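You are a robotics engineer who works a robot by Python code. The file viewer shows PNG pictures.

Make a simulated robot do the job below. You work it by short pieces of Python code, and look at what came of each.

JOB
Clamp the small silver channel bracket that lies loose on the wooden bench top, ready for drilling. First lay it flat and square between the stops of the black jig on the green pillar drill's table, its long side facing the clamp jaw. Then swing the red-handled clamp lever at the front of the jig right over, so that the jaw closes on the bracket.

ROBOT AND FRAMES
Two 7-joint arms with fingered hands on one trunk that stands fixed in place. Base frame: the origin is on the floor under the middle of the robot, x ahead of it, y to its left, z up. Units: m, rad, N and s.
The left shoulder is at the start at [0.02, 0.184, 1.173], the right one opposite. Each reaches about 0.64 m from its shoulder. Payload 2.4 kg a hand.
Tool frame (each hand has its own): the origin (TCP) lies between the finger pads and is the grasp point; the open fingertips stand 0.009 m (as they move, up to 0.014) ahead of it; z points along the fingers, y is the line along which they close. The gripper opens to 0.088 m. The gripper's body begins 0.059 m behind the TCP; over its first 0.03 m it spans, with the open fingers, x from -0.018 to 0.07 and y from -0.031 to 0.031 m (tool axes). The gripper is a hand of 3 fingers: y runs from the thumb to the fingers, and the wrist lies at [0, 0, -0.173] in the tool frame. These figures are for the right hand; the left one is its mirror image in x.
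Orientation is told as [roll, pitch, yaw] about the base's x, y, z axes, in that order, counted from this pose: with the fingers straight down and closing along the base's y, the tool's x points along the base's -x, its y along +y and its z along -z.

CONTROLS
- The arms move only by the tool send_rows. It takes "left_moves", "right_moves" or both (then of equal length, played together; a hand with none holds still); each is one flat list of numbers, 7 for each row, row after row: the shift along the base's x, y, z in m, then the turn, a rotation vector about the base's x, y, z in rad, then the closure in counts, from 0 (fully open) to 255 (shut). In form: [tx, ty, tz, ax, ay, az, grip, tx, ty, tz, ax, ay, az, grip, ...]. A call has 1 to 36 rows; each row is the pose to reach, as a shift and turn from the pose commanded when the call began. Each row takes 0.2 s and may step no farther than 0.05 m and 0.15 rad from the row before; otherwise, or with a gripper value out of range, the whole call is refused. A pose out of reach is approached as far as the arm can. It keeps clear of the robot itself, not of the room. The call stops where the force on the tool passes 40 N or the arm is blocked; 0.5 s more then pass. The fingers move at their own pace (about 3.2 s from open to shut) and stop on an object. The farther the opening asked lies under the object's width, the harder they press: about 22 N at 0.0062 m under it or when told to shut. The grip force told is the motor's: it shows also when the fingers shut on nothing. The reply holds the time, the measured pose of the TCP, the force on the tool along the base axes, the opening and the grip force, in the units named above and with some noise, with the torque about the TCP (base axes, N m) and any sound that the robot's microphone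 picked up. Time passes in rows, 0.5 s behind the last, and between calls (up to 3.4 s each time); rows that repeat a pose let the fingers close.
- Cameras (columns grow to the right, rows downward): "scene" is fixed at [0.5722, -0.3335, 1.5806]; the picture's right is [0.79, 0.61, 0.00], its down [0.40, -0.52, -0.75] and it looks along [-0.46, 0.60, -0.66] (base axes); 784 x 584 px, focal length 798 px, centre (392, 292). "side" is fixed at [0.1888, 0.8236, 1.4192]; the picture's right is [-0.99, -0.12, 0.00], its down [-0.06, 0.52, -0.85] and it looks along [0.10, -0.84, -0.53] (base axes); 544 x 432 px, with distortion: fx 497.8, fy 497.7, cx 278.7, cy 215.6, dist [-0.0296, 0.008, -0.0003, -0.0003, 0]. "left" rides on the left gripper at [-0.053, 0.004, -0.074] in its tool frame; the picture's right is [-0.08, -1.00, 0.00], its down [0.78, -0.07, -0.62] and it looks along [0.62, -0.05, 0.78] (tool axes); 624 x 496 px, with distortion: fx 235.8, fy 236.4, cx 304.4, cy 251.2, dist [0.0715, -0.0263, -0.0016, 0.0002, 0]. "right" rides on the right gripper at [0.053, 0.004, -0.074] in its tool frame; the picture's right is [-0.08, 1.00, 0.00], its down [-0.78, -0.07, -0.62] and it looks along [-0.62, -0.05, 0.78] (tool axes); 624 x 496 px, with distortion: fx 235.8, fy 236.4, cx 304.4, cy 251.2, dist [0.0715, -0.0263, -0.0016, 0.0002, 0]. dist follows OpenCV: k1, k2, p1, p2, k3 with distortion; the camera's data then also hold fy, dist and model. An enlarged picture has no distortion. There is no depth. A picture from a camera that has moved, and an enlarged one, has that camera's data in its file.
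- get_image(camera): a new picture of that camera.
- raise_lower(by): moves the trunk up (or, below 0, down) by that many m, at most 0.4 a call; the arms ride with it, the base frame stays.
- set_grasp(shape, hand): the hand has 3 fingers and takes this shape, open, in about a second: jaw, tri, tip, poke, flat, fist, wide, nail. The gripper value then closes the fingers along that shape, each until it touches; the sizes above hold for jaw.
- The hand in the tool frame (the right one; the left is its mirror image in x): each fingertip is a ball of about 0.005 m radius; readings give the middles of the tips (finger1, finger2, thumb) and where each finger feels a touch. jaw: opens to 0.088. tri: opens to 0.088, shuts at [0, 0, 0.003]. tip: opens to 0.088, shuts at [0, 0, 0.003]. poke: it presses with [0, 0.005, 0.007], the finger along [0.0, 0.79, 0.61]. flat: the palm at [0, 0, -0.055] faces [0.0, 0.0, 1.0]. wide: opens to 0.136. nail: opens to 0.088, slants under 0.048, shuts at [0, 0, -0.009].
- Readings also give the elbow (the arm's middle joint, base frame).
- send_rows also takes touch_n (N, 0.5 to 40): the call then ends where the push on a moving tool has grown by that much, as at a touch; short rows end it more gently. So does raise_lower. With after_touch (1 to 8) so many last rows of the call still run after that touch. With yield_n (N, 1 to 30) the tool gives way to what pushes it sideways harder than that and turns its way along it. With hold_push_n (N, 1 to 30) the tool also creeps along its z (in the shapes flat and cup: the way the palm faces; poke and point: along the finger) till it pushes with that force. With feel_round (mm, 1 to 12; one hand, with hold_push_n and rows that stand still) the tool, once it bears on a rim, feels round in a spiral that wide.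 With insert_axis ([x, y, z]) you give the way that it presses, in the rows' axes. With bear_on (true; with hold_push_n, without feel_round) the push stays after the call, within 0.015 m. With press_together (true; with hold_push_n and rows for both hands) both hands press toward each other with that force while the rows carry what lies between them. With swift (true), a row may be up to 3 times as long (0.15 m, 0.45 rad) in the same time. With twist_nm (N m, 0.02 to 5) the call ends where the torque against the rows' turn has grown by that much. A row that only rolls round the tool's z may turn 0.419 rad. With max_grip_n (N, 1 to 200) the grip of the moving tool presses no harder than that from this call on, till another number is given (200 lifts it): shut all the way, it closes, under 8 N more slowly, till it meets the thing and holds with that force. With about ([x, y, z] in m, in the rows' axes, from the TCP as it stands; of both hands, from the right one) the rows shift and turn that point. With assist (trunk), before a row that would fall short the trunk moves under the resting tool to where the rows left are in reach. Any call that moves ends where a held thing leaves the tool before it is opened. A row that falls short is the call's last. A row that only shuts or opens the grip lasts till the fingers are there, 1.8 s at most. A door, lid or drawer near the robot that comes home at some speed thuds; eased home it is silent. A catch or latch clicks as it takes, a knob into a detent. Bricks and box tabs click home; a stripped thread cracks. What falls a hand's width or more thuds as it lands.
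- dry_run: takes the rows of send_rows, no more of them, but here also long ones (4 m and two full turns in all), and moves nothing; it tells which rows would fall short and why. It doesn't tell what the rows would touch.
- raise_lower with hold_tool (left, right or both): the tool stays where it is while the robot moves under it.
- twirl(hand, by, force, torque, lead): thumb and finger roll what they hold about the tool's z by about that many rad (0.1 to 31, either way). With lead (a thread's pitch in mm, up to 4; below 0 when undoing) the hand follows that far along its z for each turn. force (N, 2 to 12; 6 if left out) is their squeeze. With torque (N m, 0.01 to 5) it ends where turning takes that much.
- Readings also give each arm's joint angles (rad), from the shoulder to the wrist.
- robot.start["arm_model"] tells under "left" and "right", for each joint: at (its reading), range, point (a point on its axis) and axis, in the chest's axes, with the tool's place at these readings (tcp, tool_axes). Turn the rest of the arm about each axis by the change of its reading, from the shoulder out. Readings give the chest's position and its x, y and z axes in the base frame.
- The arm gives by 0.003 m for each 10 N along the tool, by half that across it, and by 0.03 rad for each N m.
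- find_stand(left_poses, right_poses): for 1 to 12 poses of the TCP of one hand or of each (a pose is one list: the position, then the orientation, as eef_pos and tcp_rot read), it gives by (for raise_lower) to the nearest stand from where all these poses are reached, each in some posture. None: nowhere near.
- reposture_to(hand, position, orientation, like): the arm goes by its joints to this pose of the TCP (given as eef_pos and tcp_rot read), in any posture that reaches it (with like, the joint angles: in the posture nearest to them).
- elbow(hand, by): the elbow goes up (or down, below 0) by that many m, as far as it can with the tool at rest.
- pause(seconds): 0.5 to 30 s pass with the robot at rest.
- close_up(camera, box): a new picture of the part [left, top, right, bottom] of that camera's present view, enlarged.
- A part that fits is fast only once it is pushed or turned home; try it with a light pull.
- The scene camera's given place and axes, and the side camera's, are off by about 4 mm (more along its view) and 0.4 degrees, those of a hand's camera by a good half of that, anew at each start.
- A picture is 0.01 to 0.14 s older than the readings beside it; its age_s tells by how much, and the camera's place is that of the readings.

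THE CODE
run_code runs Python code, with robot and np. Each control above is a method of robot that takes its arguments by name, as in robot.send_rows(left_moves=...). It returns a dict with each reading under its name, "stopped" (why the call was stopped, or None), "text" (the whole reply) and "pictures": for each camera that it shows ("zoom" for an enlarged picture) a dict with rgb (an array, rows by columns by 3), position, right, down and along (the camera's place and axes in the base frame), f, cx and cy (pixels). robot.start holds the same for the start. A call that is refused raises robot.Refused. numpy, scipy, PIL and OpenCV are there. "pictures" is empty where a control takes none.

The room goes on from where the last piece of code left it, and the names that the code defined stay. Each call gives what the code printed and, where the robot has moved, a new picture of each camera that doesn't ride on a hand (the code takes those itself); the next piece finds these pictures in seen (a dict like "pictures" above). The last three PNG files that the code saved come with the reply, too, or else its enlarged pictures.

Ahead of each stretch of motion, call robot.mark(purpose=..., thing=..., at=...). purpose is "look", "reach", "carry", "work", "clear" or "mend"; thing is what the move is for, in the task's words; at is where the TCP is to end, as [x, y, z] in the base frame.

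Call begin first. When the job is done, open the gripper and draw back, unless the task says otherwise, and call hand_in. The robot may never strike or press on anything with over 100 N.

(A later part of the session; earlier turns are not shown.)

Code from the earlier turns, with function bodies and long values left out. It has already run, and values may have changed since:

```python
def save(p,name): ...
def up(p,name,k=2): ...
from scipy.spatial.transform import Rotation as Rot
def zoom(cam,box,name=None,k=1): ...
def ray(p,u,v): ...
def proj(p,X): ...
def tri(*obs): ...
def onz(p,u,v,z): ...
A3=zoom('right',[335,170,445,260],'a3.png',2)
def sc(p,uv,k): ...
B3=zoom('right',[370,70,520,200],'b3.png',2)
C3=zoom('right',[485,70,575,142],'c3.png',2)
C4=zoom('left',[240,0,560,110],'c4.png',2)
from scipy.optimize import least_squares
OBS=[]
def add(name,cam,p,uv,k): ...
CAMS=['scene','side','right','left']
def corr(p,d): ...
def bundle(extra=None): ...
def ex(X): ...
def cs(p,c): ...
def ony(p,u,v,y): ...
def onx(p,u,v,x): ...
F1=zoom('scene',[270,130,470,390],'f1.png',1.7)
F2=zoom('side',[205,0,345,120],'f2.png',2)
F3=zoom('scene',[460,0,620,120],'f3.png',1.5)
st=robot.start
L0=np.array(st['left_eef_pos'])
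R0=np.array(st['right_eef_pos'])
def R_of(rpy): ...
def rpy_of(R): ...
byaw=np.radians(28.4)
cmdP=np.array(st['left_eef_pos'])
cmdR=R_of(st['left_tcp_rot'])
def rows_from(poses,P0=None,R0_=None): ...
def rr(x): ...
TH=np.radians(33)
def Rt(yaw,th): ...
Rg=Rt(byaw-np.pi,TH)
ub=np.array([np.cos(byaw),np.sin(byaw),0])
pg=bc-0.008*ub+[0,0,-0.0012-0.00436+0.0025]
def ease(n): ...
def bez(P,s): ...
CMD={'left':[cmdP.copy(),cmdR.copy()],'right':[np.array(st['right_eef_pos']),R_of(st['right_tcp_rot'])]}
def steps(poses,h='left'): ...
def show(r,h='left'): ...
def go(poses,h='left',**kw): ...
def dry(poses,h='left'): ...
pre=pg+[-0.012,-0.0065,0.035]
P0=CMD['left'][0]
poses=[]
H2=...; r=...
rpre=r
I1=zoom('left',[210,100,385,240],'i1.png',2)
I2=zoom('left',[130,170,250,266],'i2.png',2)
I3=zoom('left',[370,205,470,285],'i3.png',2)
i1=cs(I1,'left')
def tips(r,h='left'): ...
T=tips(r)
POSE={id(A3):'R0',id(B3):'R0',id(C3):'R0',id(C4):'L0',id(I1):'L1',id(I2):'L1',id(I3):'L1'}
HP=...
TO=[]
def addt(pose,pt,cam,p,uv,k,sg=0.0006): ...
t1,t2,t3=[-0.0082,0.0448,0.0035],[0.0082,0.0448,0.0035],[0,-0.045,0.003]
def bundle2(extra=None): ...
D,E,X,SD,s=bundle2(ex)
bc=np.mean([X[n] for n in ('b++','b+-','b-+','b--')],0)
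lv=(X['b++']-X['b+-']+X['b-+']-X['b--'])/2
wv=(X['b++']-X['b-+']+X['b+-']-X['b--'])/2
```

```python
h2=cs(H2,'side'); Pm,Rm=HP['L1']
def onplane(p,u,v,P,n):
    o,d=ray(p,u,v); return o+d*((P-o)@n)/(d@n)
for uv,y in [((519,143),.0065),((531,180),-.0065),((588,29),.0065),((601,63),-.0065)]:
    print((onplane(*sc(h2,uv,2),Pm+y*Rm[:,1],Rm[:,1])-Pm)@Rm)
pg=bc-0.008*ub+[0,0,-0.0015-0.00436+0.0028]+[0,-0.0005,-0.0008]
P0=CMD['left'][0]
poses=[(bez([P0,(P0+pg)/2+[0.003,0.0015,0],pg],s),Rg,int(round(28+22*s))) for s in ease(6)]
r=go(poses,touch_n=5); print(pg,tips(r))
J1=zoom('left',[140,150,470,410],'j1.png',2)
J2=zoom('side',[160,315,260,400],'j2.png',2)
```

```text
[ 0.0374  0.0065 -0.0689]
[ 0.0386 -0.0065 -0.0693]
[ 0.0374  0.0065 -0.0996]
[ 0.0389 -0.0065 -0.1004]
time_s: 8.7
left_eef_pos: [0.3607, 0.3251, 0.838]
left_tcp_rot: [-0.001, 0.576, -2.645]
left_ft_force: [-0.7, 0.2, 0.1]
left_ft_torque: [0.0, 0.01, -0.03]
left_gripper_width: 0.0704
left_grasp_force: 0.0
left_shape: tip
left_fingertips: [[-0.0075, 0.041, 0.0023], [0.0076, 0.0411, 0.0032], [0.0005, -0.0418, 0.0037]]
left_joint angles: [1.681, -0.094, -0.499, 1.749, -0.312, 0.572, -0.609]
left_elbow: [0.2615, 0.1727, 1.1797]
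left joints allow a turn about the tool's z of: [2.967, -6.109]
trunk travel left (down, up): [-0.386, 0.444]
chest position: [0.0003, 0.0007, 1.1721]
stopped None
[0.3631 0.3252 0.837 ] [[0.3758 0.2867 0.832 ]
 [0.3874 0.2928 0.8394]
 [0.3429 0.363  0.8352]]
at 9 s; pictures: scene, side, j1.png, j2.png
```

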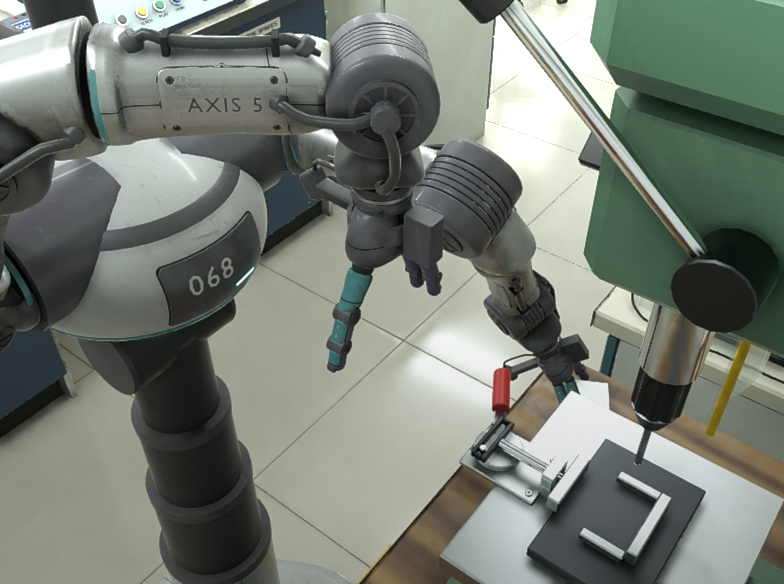

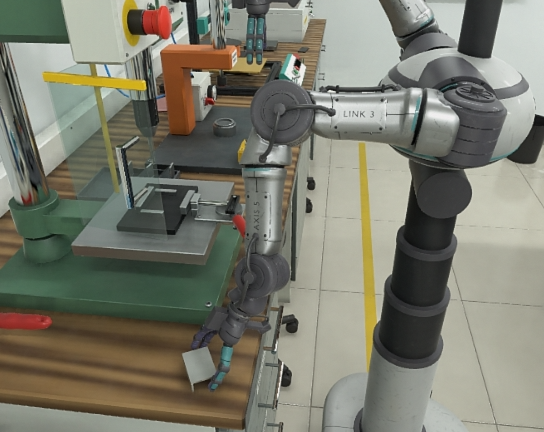

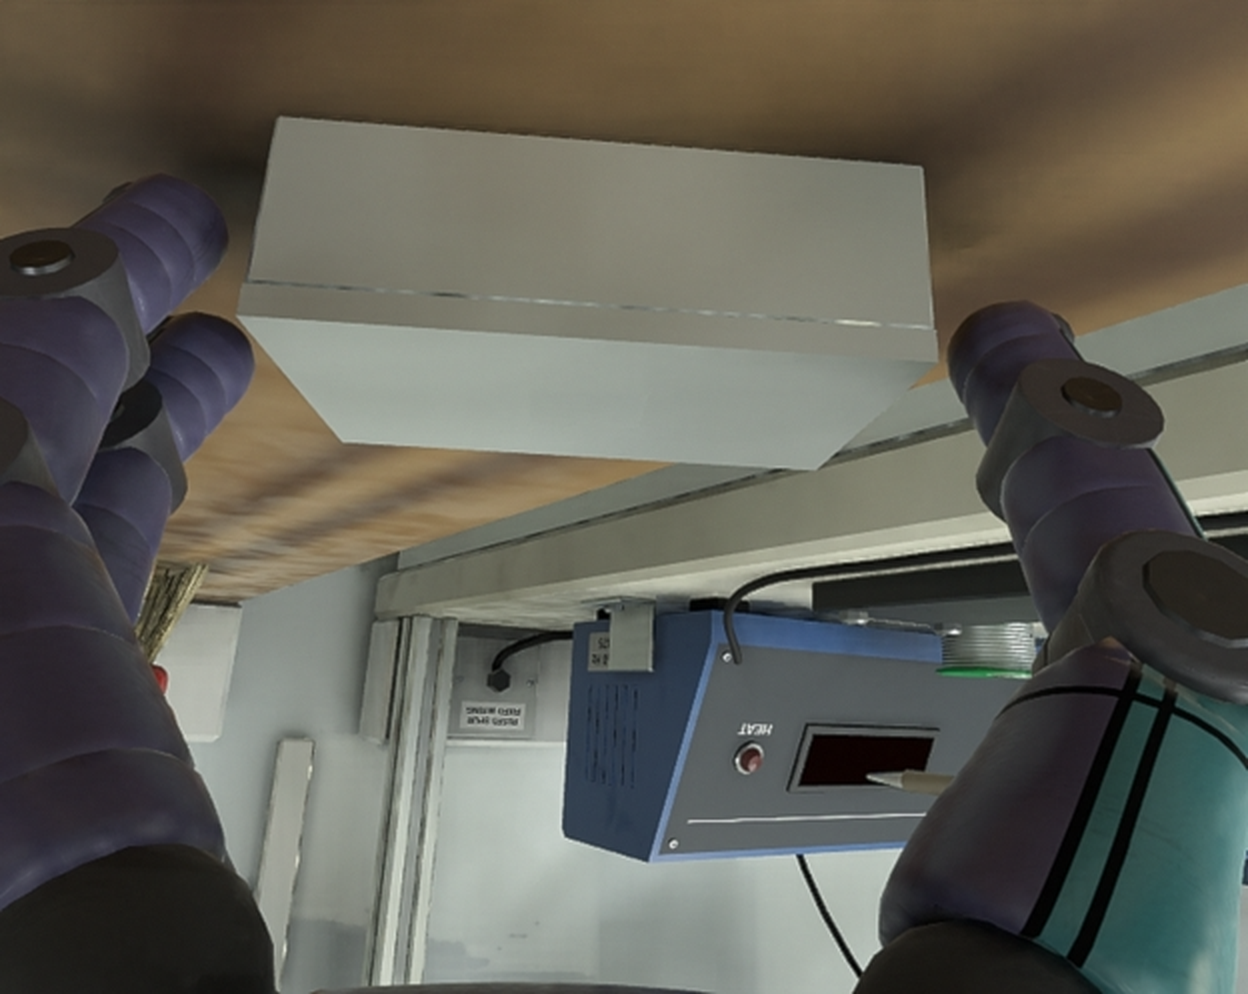

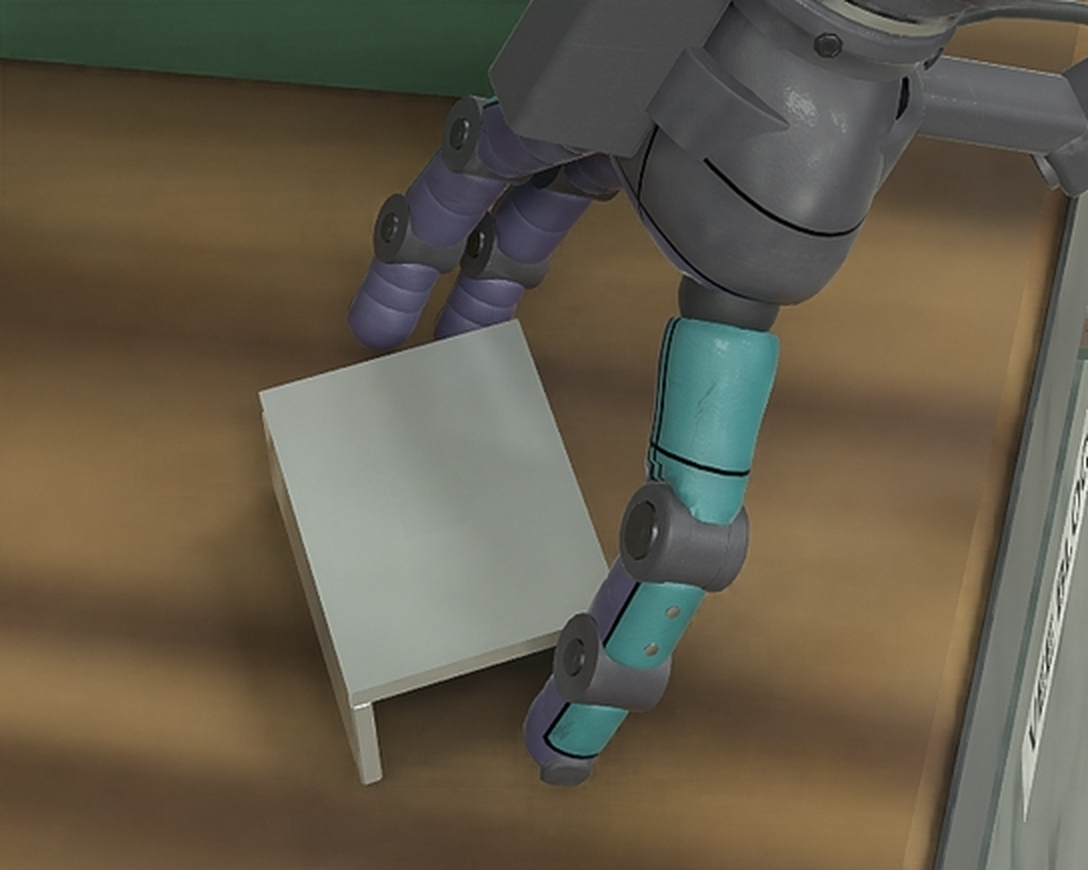

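```python
rg=r
Rb=Rot.from_euler('z',byaw).as_matrix()
BM={'b--':[-.02,-.03,0],'b-+':[-.02,.03,0],'b++':[.02,.03,0],'b+-':[.02,-.03,0],'bb-+':[-.02,.03,-.02],'bb--':[-.02,-.03,-.02],'bb++':[.02,.03,-.02],'bb+-':[.02,-.03,-.02]}
def fit_bracket(obs,x0):
    def res(x):
        R=Rot.from_euler('xyz',x[3:]).as_matrix()
        return np.concatenate([proj(p,x[:3]+R@BM[n])[0]-[u,v] for n,(p,u,v) in obs])
    s=least_squares(res,x0,x_scale=1e-3); return s.x,np.abs(s.fun).max()
j1,j2=cs(J1,'left'),cs(J2,'side')
xb,e=fit_bracket([(n,sc(j1,uv,2)) for n,uv in {'b--':(237,316),'b-+':(938,362),'b++':(816,469),'b+-':(343,441),'bb-+':(923,167),'bb--':(278,116)}.items()],np.r_[bc,0,0,byaw])
print(xb,e,np.degrees(xb[3:]),xb[:3]-bc)
j1s=dict(j1); j1s['position']=j1['position']-(xb[:3]-bc)
for n,a,b in [('f1',(168,230),(467,332)),('f2',(203,357),(381,318)),('th',(1005,352),(560,742))]:
    t=tri(sc(j1s,a,2),sc(j2,b,2)); print(n,(t[0]-bc)@Rb,t[1])
print((tips(r)-xb[:3])@Rb,(np.array(r['left_eef_pos'])-xb[:3])@Rb)
```

```text
[0.37   0.3304 0.8407 0.001  0.0024 0.4988] 1.1576659906326512 [ 0.0579  0.1387 28.5776] [-0.0002  0.0008 -0.0002]
f1 [-0.0137 -0.0404 -0.0107] [0.0, 0.0]
f2 [-0.0008 -0.0404 -0.0027] [0.0001, 0.0001]
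th [-0.0065  0.043  -0.007 ] [0.0001, 0.0001]
[[-0.0156 -0.0412 -0.0087]
 [-0.0025 -0.0413 -0.0012]
 [-0.0083  0.0416 -0.0055]] [-0.0107 -0.0002 -0.0027]
at 9 s; pictures: none, as the robot has not moved
```

```python
r=go([(pg,Rg,110),(pg,Rg,110)],max_grip_n=14)
K1=zoom('left',[140,150,470,410],'j1.png',2)
K2=zoom('side',[160,315,260,400],'j2.png',2)
```

```text
time_s: 10.2
left_eef_pos: [0.3608, 0.3251, 0.8381]
left_tcp_rot: [0.001, 0.576, -2.645]
left_ft_force: [0.4, 0.7, 0.1]
left_mean force: [0.26, 0.19, 0.02]
left_ft_torque: [0.04, -0.01, -0.02]
left_gripper_width: 0.0512
left_grasp_force: 8.5
left_shape: tip
left_fingertips: [[-0.0071, 0.0275, 0.003], [0.0078, 0.0321, 0.0029], [0.0005, -0.0327, 0.0022]]
left_touch: [[-0.0084, 0.0293, -0.0042], [0.0074, 0.0299, 0.0035], [-0.0004, -0.0303, -0.0019]]
left_joint angles: [1.681, -0.094, -0.499, 1.751, -0.311, 0.574, -0.609]
left_elbow: [0.2613, 0.1734, 1.175]
left joints allow a turn about the tool's z of: [2.967, -6.109]
trunk travel left (down, up): [-0.386, 0.444]
chest position: [0.0003, 0.0008, 1.1721]
stopped None
at 10 s; pictures: scene, side, j1.png, j2.png
```

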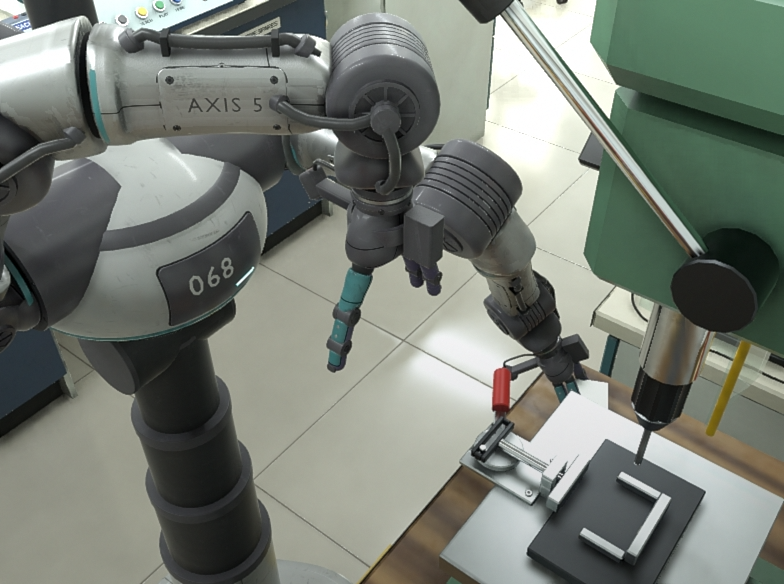

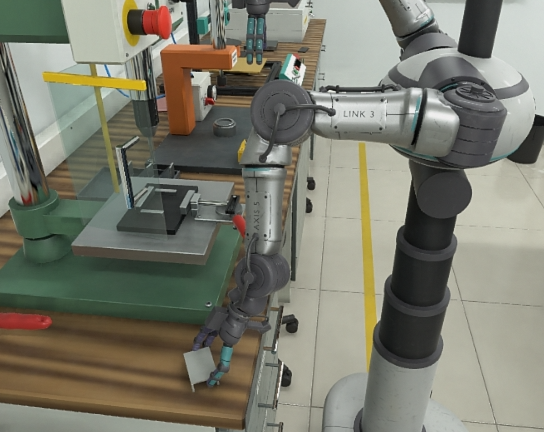

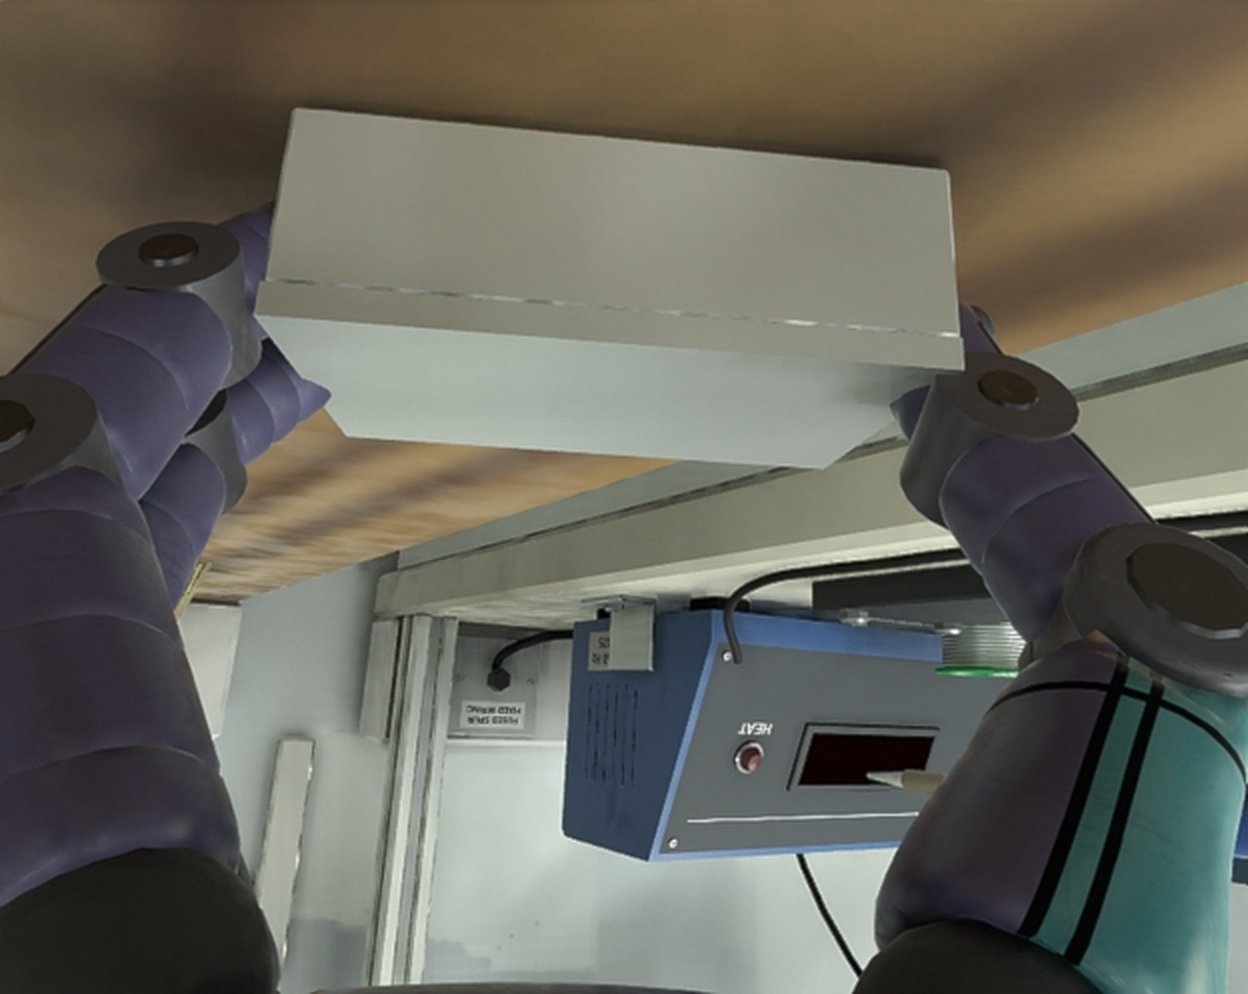

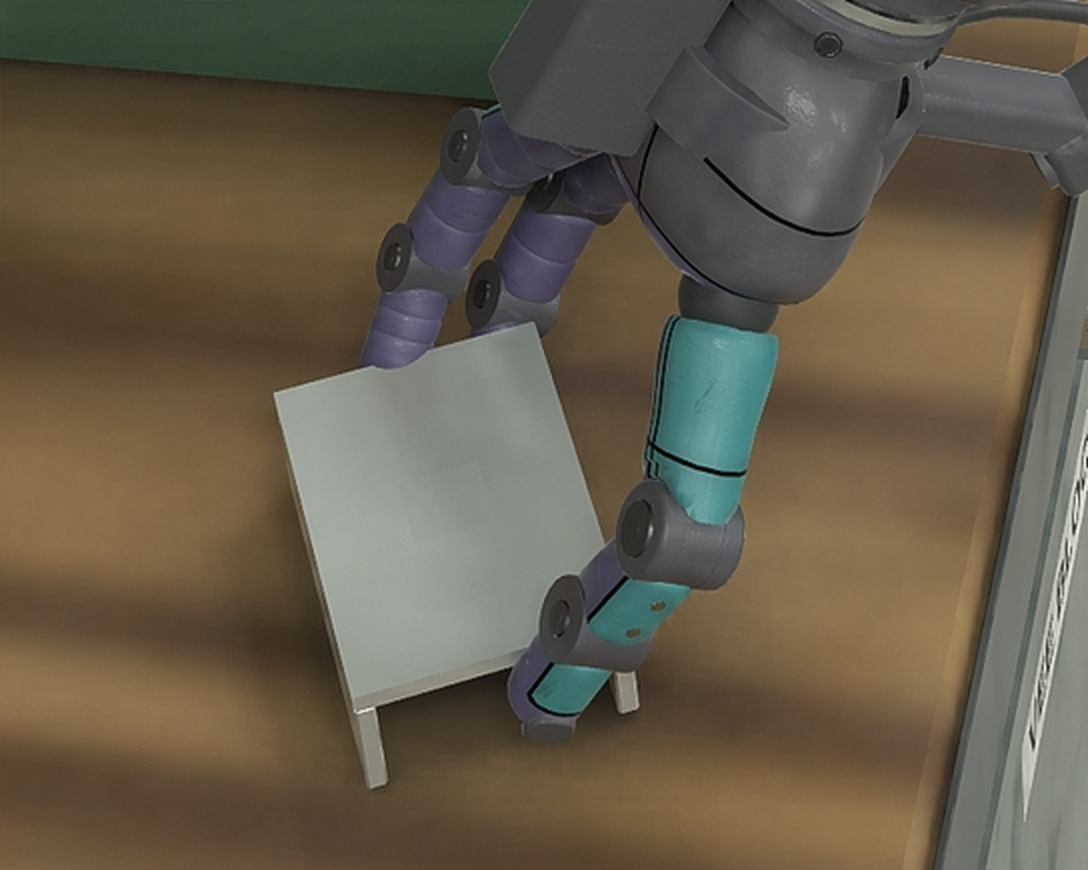

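```python
k1=cs(K1,'left')
xb,e=fit_bracket([(n,sc(k1,uv,2)) for n,uv in {'b--':(253,316),'b-+':(964,371),'b++':(823,468),'b+-':(347,435),'bb-+':(949,171),'bb--':(294,107)}.items()],np.r_[bc,0,0,byaw])
print(xb,e,np.degrees(xb[3:]))
hov=np.array([0.469,0.1,1.014]); P0=CMD['left'][0]
ctrl=[P0,P0+[0,0,0.10],[0.335,0.32,1.07],[0.345,0.17,1.06],[0.40,0.10,1.045],[0.45,0.1,1.035],hov]
def sm(t): t=np.clip(t,0,1); return t*t*(3-2*t)
def arcpath(ctrl,n):
    ss=np.linspace(0,1,400); Q=np.array([bez(ctrl,s) for s in ss]); L=np.r_[0,np.cumsum(np.linalg.norm(np.diff(Q,axis=0),axis=1))]
    return [(e_,bez(ctrl,np.interp(e_*L[-1],L,ss))) for e_ in ease(n)]
dyaw=xb[5]-byaw
poses=[(p,Rt(byaw-np.pi-xb[5]*sm((s-0.1)/0.8),TH),110) for s,p in arcpath(ctrl,28)]
for p,R,g in poses[::2]: print(p,(p-0.173*R[:,2]))
ok=dry(poses)
```

```text
[0.3682 0.3311 0.8411 0.0018 0.025  0.4682] 0.8815617471948656 [ 0.1017  1.4344 26.8276]
[0.3631 0.3252 0.8384] [0.2802 0.2804 0.9835]
[0.3629 0.3252 0.8499] [0.28   0.2804 0.995 ]
[0.3619 0.3245 0.8729] [0.279  0.2797 1.018 ]
[0.3594 0.321  0.9072] [0.2761 0.2769 1.0523]
[0.3561 0.3111 0.9461] [0.2711 0.2705 1.0912]
[0.3539 0.2928 0.9818] [0.2664 0.2577 1.1269]
[0.3546 0.2652 1.011 ] [0.2647 0.2371 1.156 ]
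[0.36   0.2308 1.0309] [0.2681 0.2102 1.176 ]
[0.3709 0.1936 1.0416] [0.2776 0.1803 1.1867]
[0.3879 0.1572 1.0444] [0.2939 0.1499 1.1895]
[0.4119 0.1253 1.0406] [0.3178 0.1218 1.1857]
[0.439  0.106  1.0318] [0.3448 0.1034 1.1769]
[0.459  0.1005 1.0221] [0.3648 0.0979 1.1672]
[0.468 0.1   1.015] [0.3738 0.0974 1.1601]
[np.float64(0.02015035619634809), 0.041608759901688296] every row is in reach
left fingertips at the last pose, as now bent (base frame): [[0.464, 0.073, 1.008], [0.477, 0.068, 1.016], [0.469, 0.133, 1.012]]
at 10 s; pictures: scene, side
```

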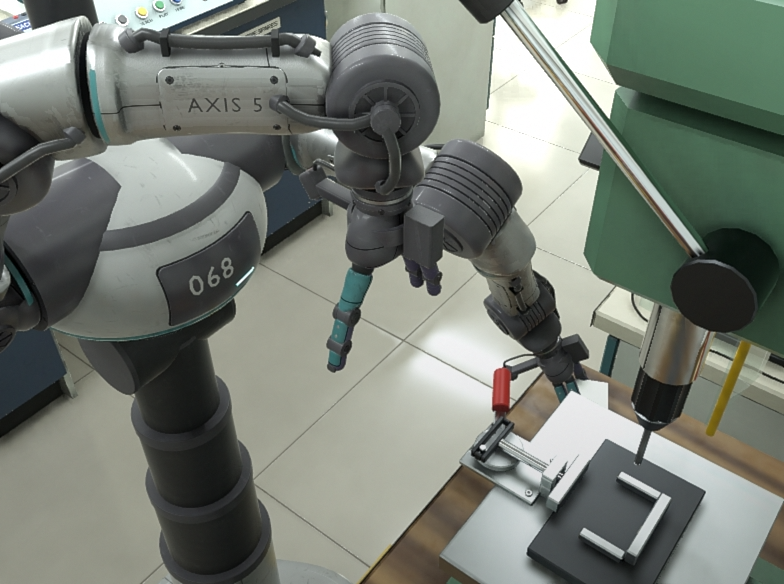

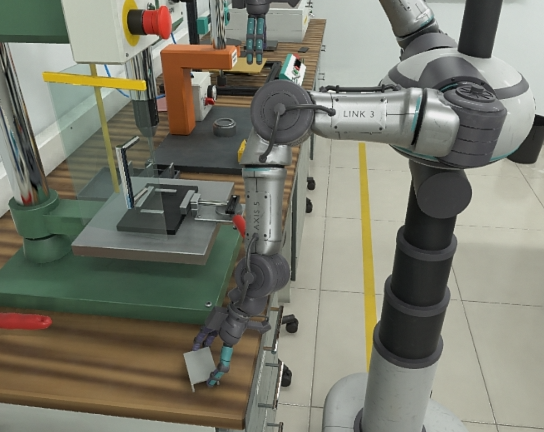

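```python
robot.mark(purpose='carry',thing='small silver channel bracket',at=[0.481,0.1,0.991])
r=go(poses); rh=r
M1=zoom('left',[140,60,470,330],'m1.png',2)
M2=zoom('scene',[500,370,740,584],'m2.png',1.6)
M3=zoom('side',[115,130,235,240],'m3.png',2.2)
```

```text
time_s: 16.1
left_eef_pos: [0.467, 0.1008, 1.0127]
left_tcp_rot: [0.006, 0.58, -3.11]
left_ft_force: [-0.2, -1.2, -0.8]
left_ft_torque: [0.01, -0.02, -0.01]
left_gripper_width: 0.0517
left_grasp_force: 5.2
left_shape: tip
left_fingertips: [[-0.0077, 0.028, 0.003], [0.0078, 0.0321, 0.0029], [-0.0003, -0.0338, 0.0021]]
left_touch: [[-0.0084, 0.0287, -0.0045], [0.0083, 0.0291, 0.0019], [-0.0004, -0.0313, -0.0025]]
left_joint angles: [2.29, -0.173, 0.166, 1.564, -0.806, -0.213, -0.557]
left_elbow: [0.2134, 0.14, 1.3094]
left joints allow a turn about the tool's z of: [2.793, -4.887]
trunk travel left (down, up): [-0.386, 0.444]
chest position: [0.0004, 0.0007, 1.1721]
stopped None
at 16 s; pictures: scene, side, m1.png, m2.png, m3.png
```

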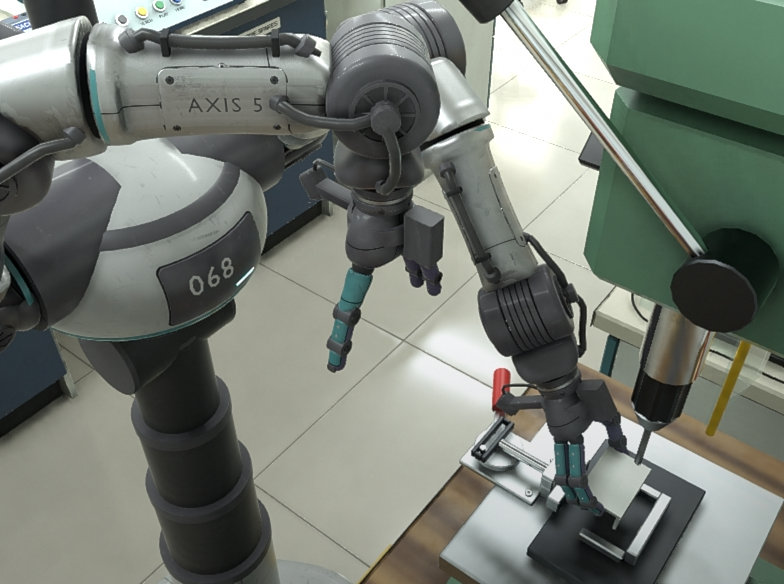

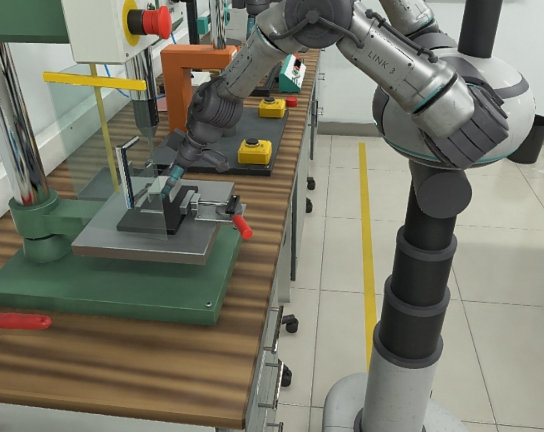

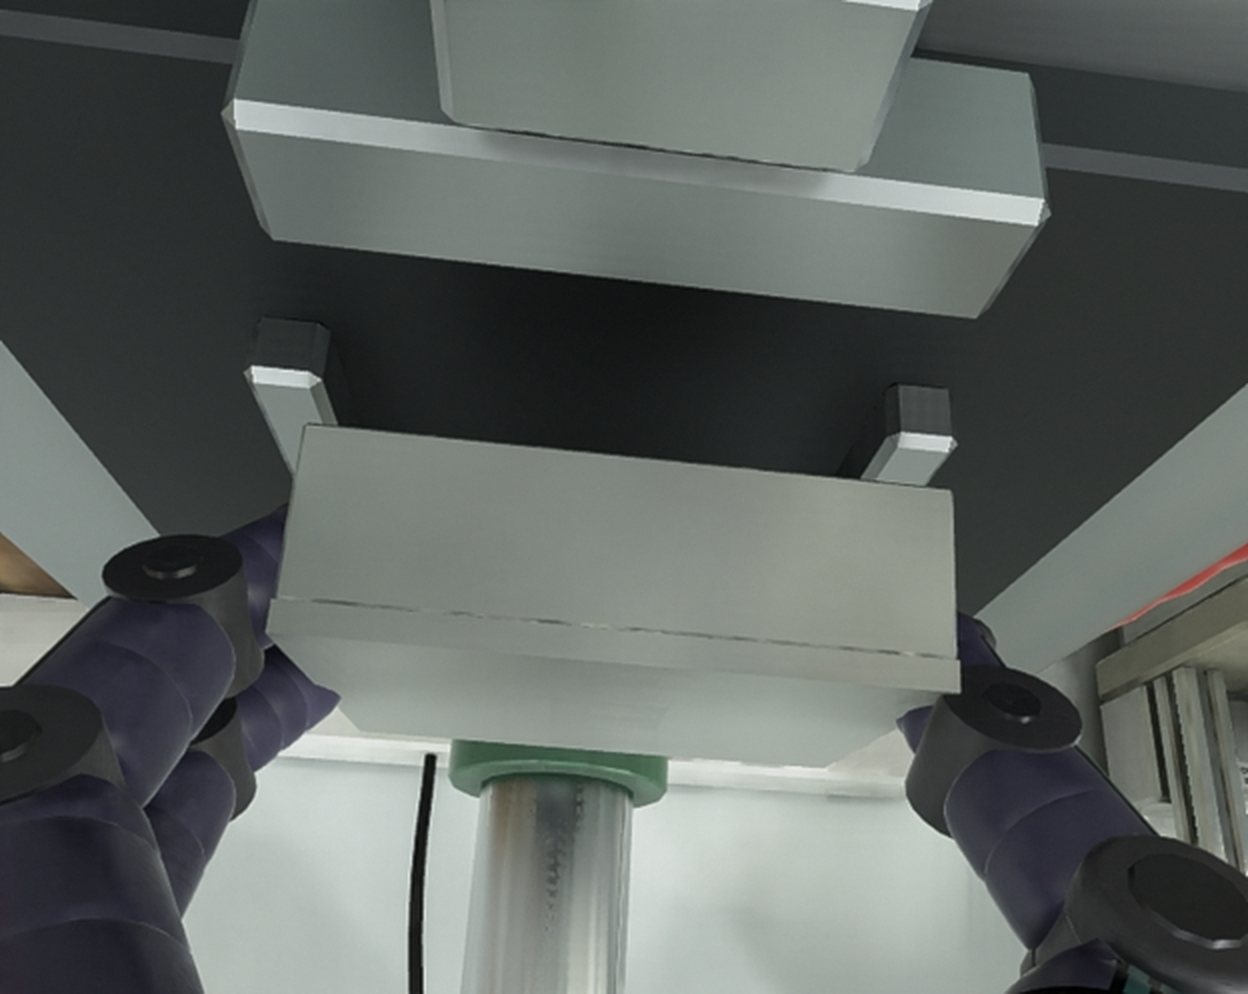

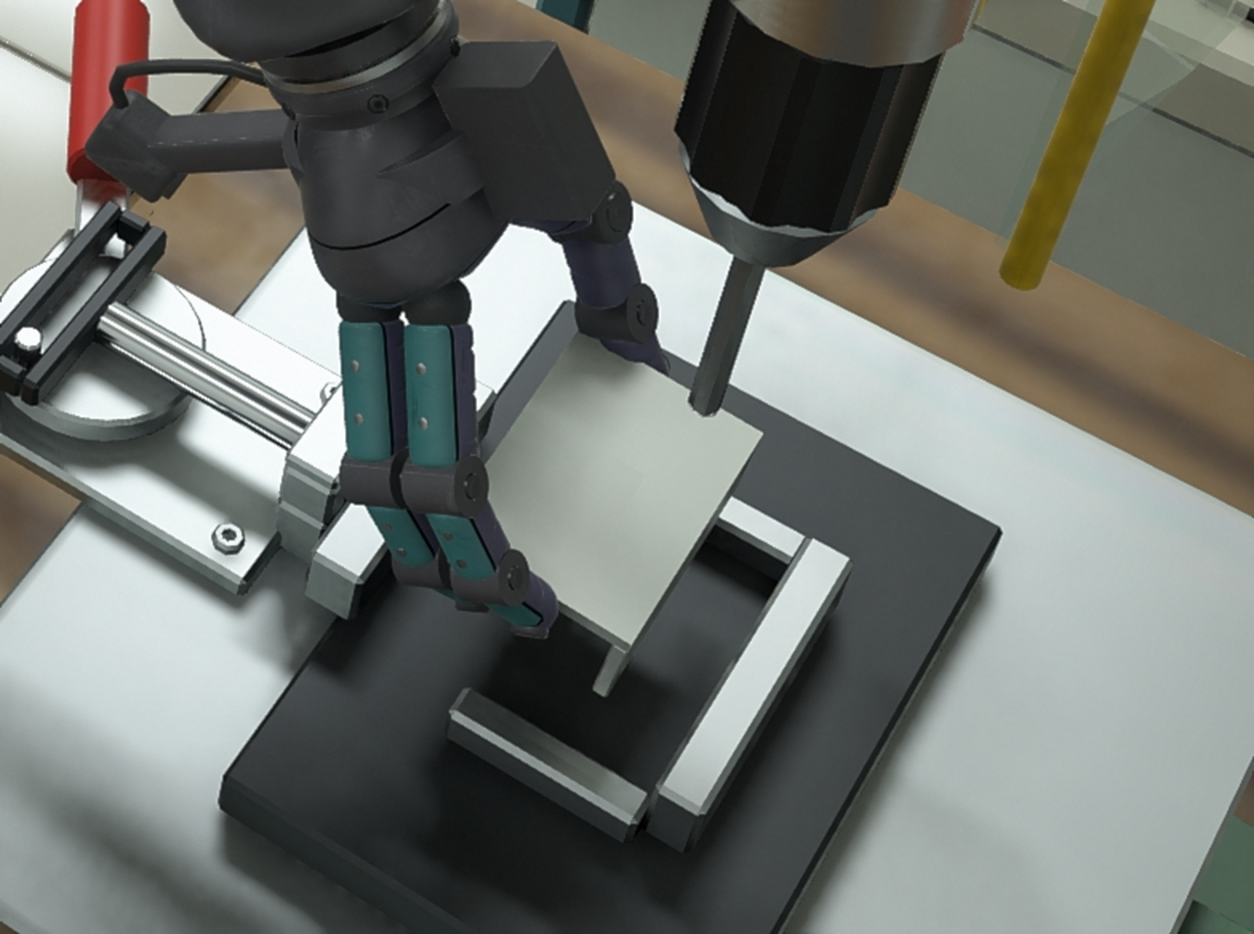

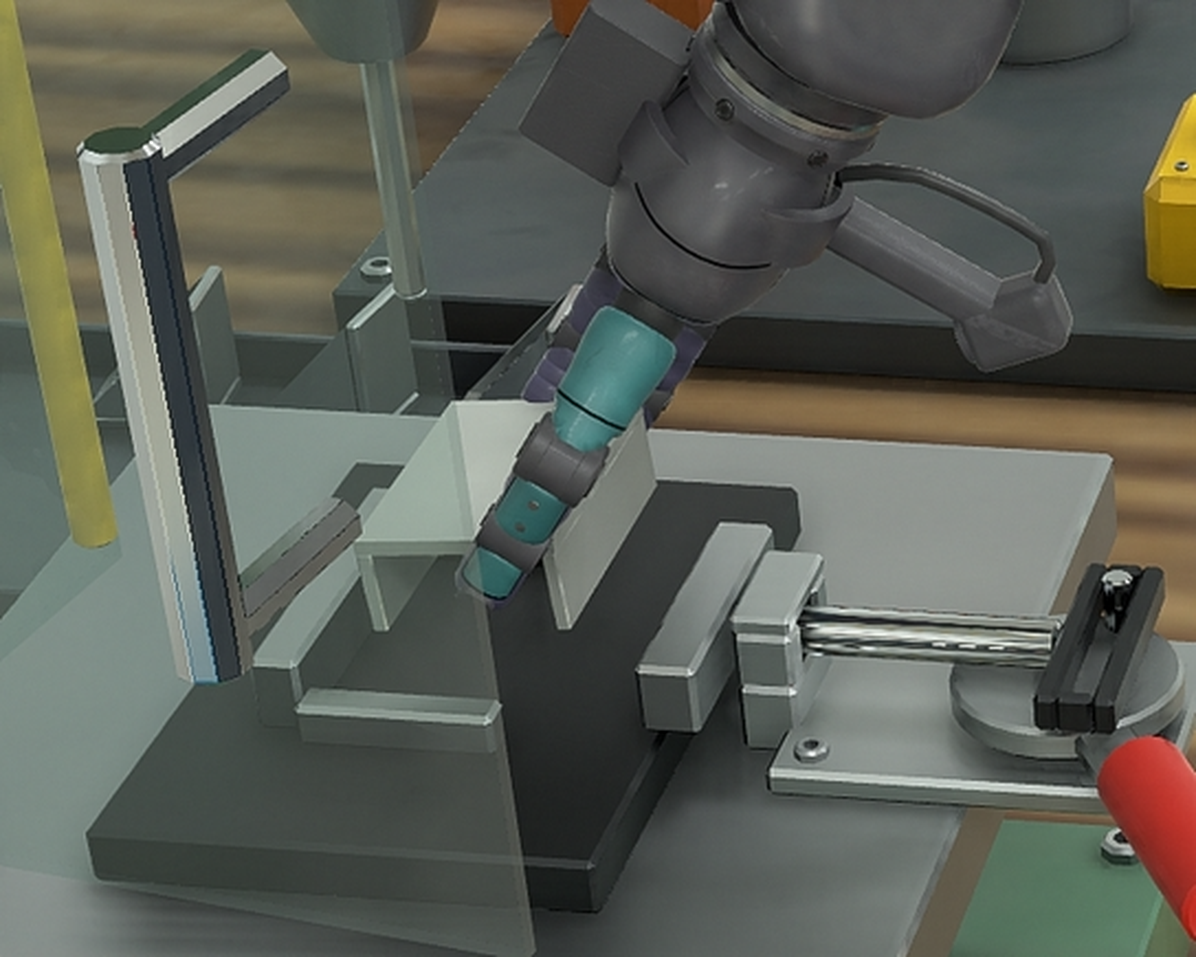

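```python
m1,m2,m3=cs(M1,'left'),cs(M2,'scene'),cs(M3,'side')
def reg(p,ob,k):
    def res(d): 
        q=corr(p,d); return np.concatenate([proj(q,X[n])[0]-sc(p,uv,k)[1:] for n,uv in ob.items()]+[d/np.array([.003]*3+[.004]*3)])
    s=least_squares(res,np.zeros(6),x_scale=1e-3); print('reg',s.x,np.abs(s.fun).max()); return corr(p,s.x)
m1r=reg(m1,{'jaw--':(235,129),'jaw-+':(1038,226),'jaw++':(977,317),'jaw+-':(274,239),'R--':(253,383),'R-+':(310,387),'L--':(899,448),'L-+':(948,453)},2)
oL=[(n,sc(m1r,uv,2)) for n,uv in {'b--':(266,633),'b-+':(961,693),'b++':(824,767),'b+-':(358,730),'bb-+':(953,490),'bb--':(304,424)}.items()]
oS=[(n,sc(m2,uv,1.6)) for n,uv in {'b++':(763,433),'b+-':(630,646),'b-+':(578,334),'bb+-':(606,698)}.items()]
oD=[(n,sc(m3,uv,2.2)) for n,uv in {'b+-':(454,401),'b++':(354,544),'bb++':(374,631),'bb-+':(570,629),'bb--':(657,483)}.items()]
x0=np.r_[0.476,0.1,1.015,0,0,0]
for o in (oL,oS+oD,oL+oS+oD):
    xb,e=fit_bracket(o,x0); print(xb[:3],np.degrees(xb[3:]),e)
print('jig yaw',np.degrees(np.arctan2(*(X['L+-']+X['R++']-X['L--']-X['R-+'])[[1,0]])), -np.degrees(np.arctan2(*(X['back-+']+X['pl-+']-X['back--']-X['pl--'])[[0,1]])))
print('block corner',tri(sc(m2,(590,221),1.6),sc(m3,(533,112),2.2)),tri(sc(m2,(615,181),1.6),sc(m3,(518,130),2.2)),'bit',tri(sc(m2,(704,408),1.6),sc(m3,(411,294),2.2)))
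print('stop inner',onx(*sc(m1r,(330,330),2),0.4707),onx(*sc(m1r,(887,392),2),0.4707))
```

```text
reg [ 0.001  -0.0006  0.0008 -0.0026 -0.0013  0.0006] 1.0014670845262117
[0.4765 0.1023 1.017 ] [0.3972 4.2261 0.1551] 1.2361158433989772
[0.4759 0.1018 1.0173] [0.0036 3.2559 0.4648] 2.7656922454162043
[0.4761 0.1022 1.0172] [0.4243 3.9886 0.3347] 4.024089375785792
jig yaw 0.42148729203338037 -0.009895271189295249
block corner (array([0.4621, 0.0959, 1.091 ]), [0.0004, 0.0004]) (array([0.4616, 0.1064, 1.092 ]), [0.0003, 0.0003]) bit (array([0.4899, 0.1003, 1.0536]), [0.0001, 0.0001])
stop inner [0.4707 0.0681 0.9757] [0.4707 0.133  0.9761]
at 16 s; pictures: none, as the robot has not moved
```

```python
P0,Rc=CMD['left']
dl=[(0.003,-0.0003,-0.0005),(0.007,-0.0006,-0.0015),(0.0105,-0.001,-0.003),(0.0123,-0.001,-0.0055),(0.0126,-0.001,-0.009),(0.0126,-0.001,-0.012),(0.0126,-0.001,-0.0145),(0.0126,-0.001,-0.016),(0.0126,-0.001,-0.0172),(0.0126,-0.001,-0.0182),(0.0126,-0.001,-0.0192),(0.0126,-0.001,-0.0202),(0.0126,-0.001,-0.0212),(0.0126,-0.001,-0.022)]
r=go([(P0+d,Rc,110) for d in dl],touch_n=2.5); rl=r
print(np.array(r['left_eef_pos'])-rh['left_eef_pos'])
N1=zoom('left',[140,60,470,330],'m1.png',2)
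N2=zoom('scene',[540,450,700,570],'m2.png',1.6)
N3=zoom('side',[120,160,210,232],'m3.png',2.2)
```

```text
time_s: 19.5
left_eef_pos: [0.4812, 0.1008, 0.9937]
left_tcp_rot: [0.007, 0.582, -3.11]
left_ft_force: [-0.1, 0.8, 1.9]
left_ft_torque: [-0.04, -0.01, 0.05]
left_gripper_width: 0.0507
left_grasp_force: 5.0
left_shape: tip
left_fingertips: [[-0.0077, 0.028, 0.003], [0.0078, 0.0321, 0.0029], [-0.0002, -0.0353, 0.0028]]
left_touch: [[-0.0098, 0.0301, 0.0002], [0.0084, 0.0294, 0.0037], [-0.0007, -0.0312, -0.0016]]
left_joint angles: [2.19, -0.178, 0.148, 1.464, -0.81, -0.213, -0.562]
left_elbow: [0.2241, 0.1415, 1.2874]
left joints allow a turn about the tool's z of: [2.793, -4.887]
trunk travel left (down, up): [-0.386, 0.444]
chest position: [0.0002, 0.0008, 1.1721]
stopped in row 14 (left hand): the force on the tool changed by as much as was asked; the commanded pose now lies on the row's line, as far along as the tool got
stopped stopped in row 14 (left hand): the force on the tool changed by as much as was asked; the commanded pose now lies on the row's line, as far along as the tool got
[ 0.0142  0.     -0.019 ]
at 19 s; pictures: scene, side, m1.png, m2.png, m3.png
```

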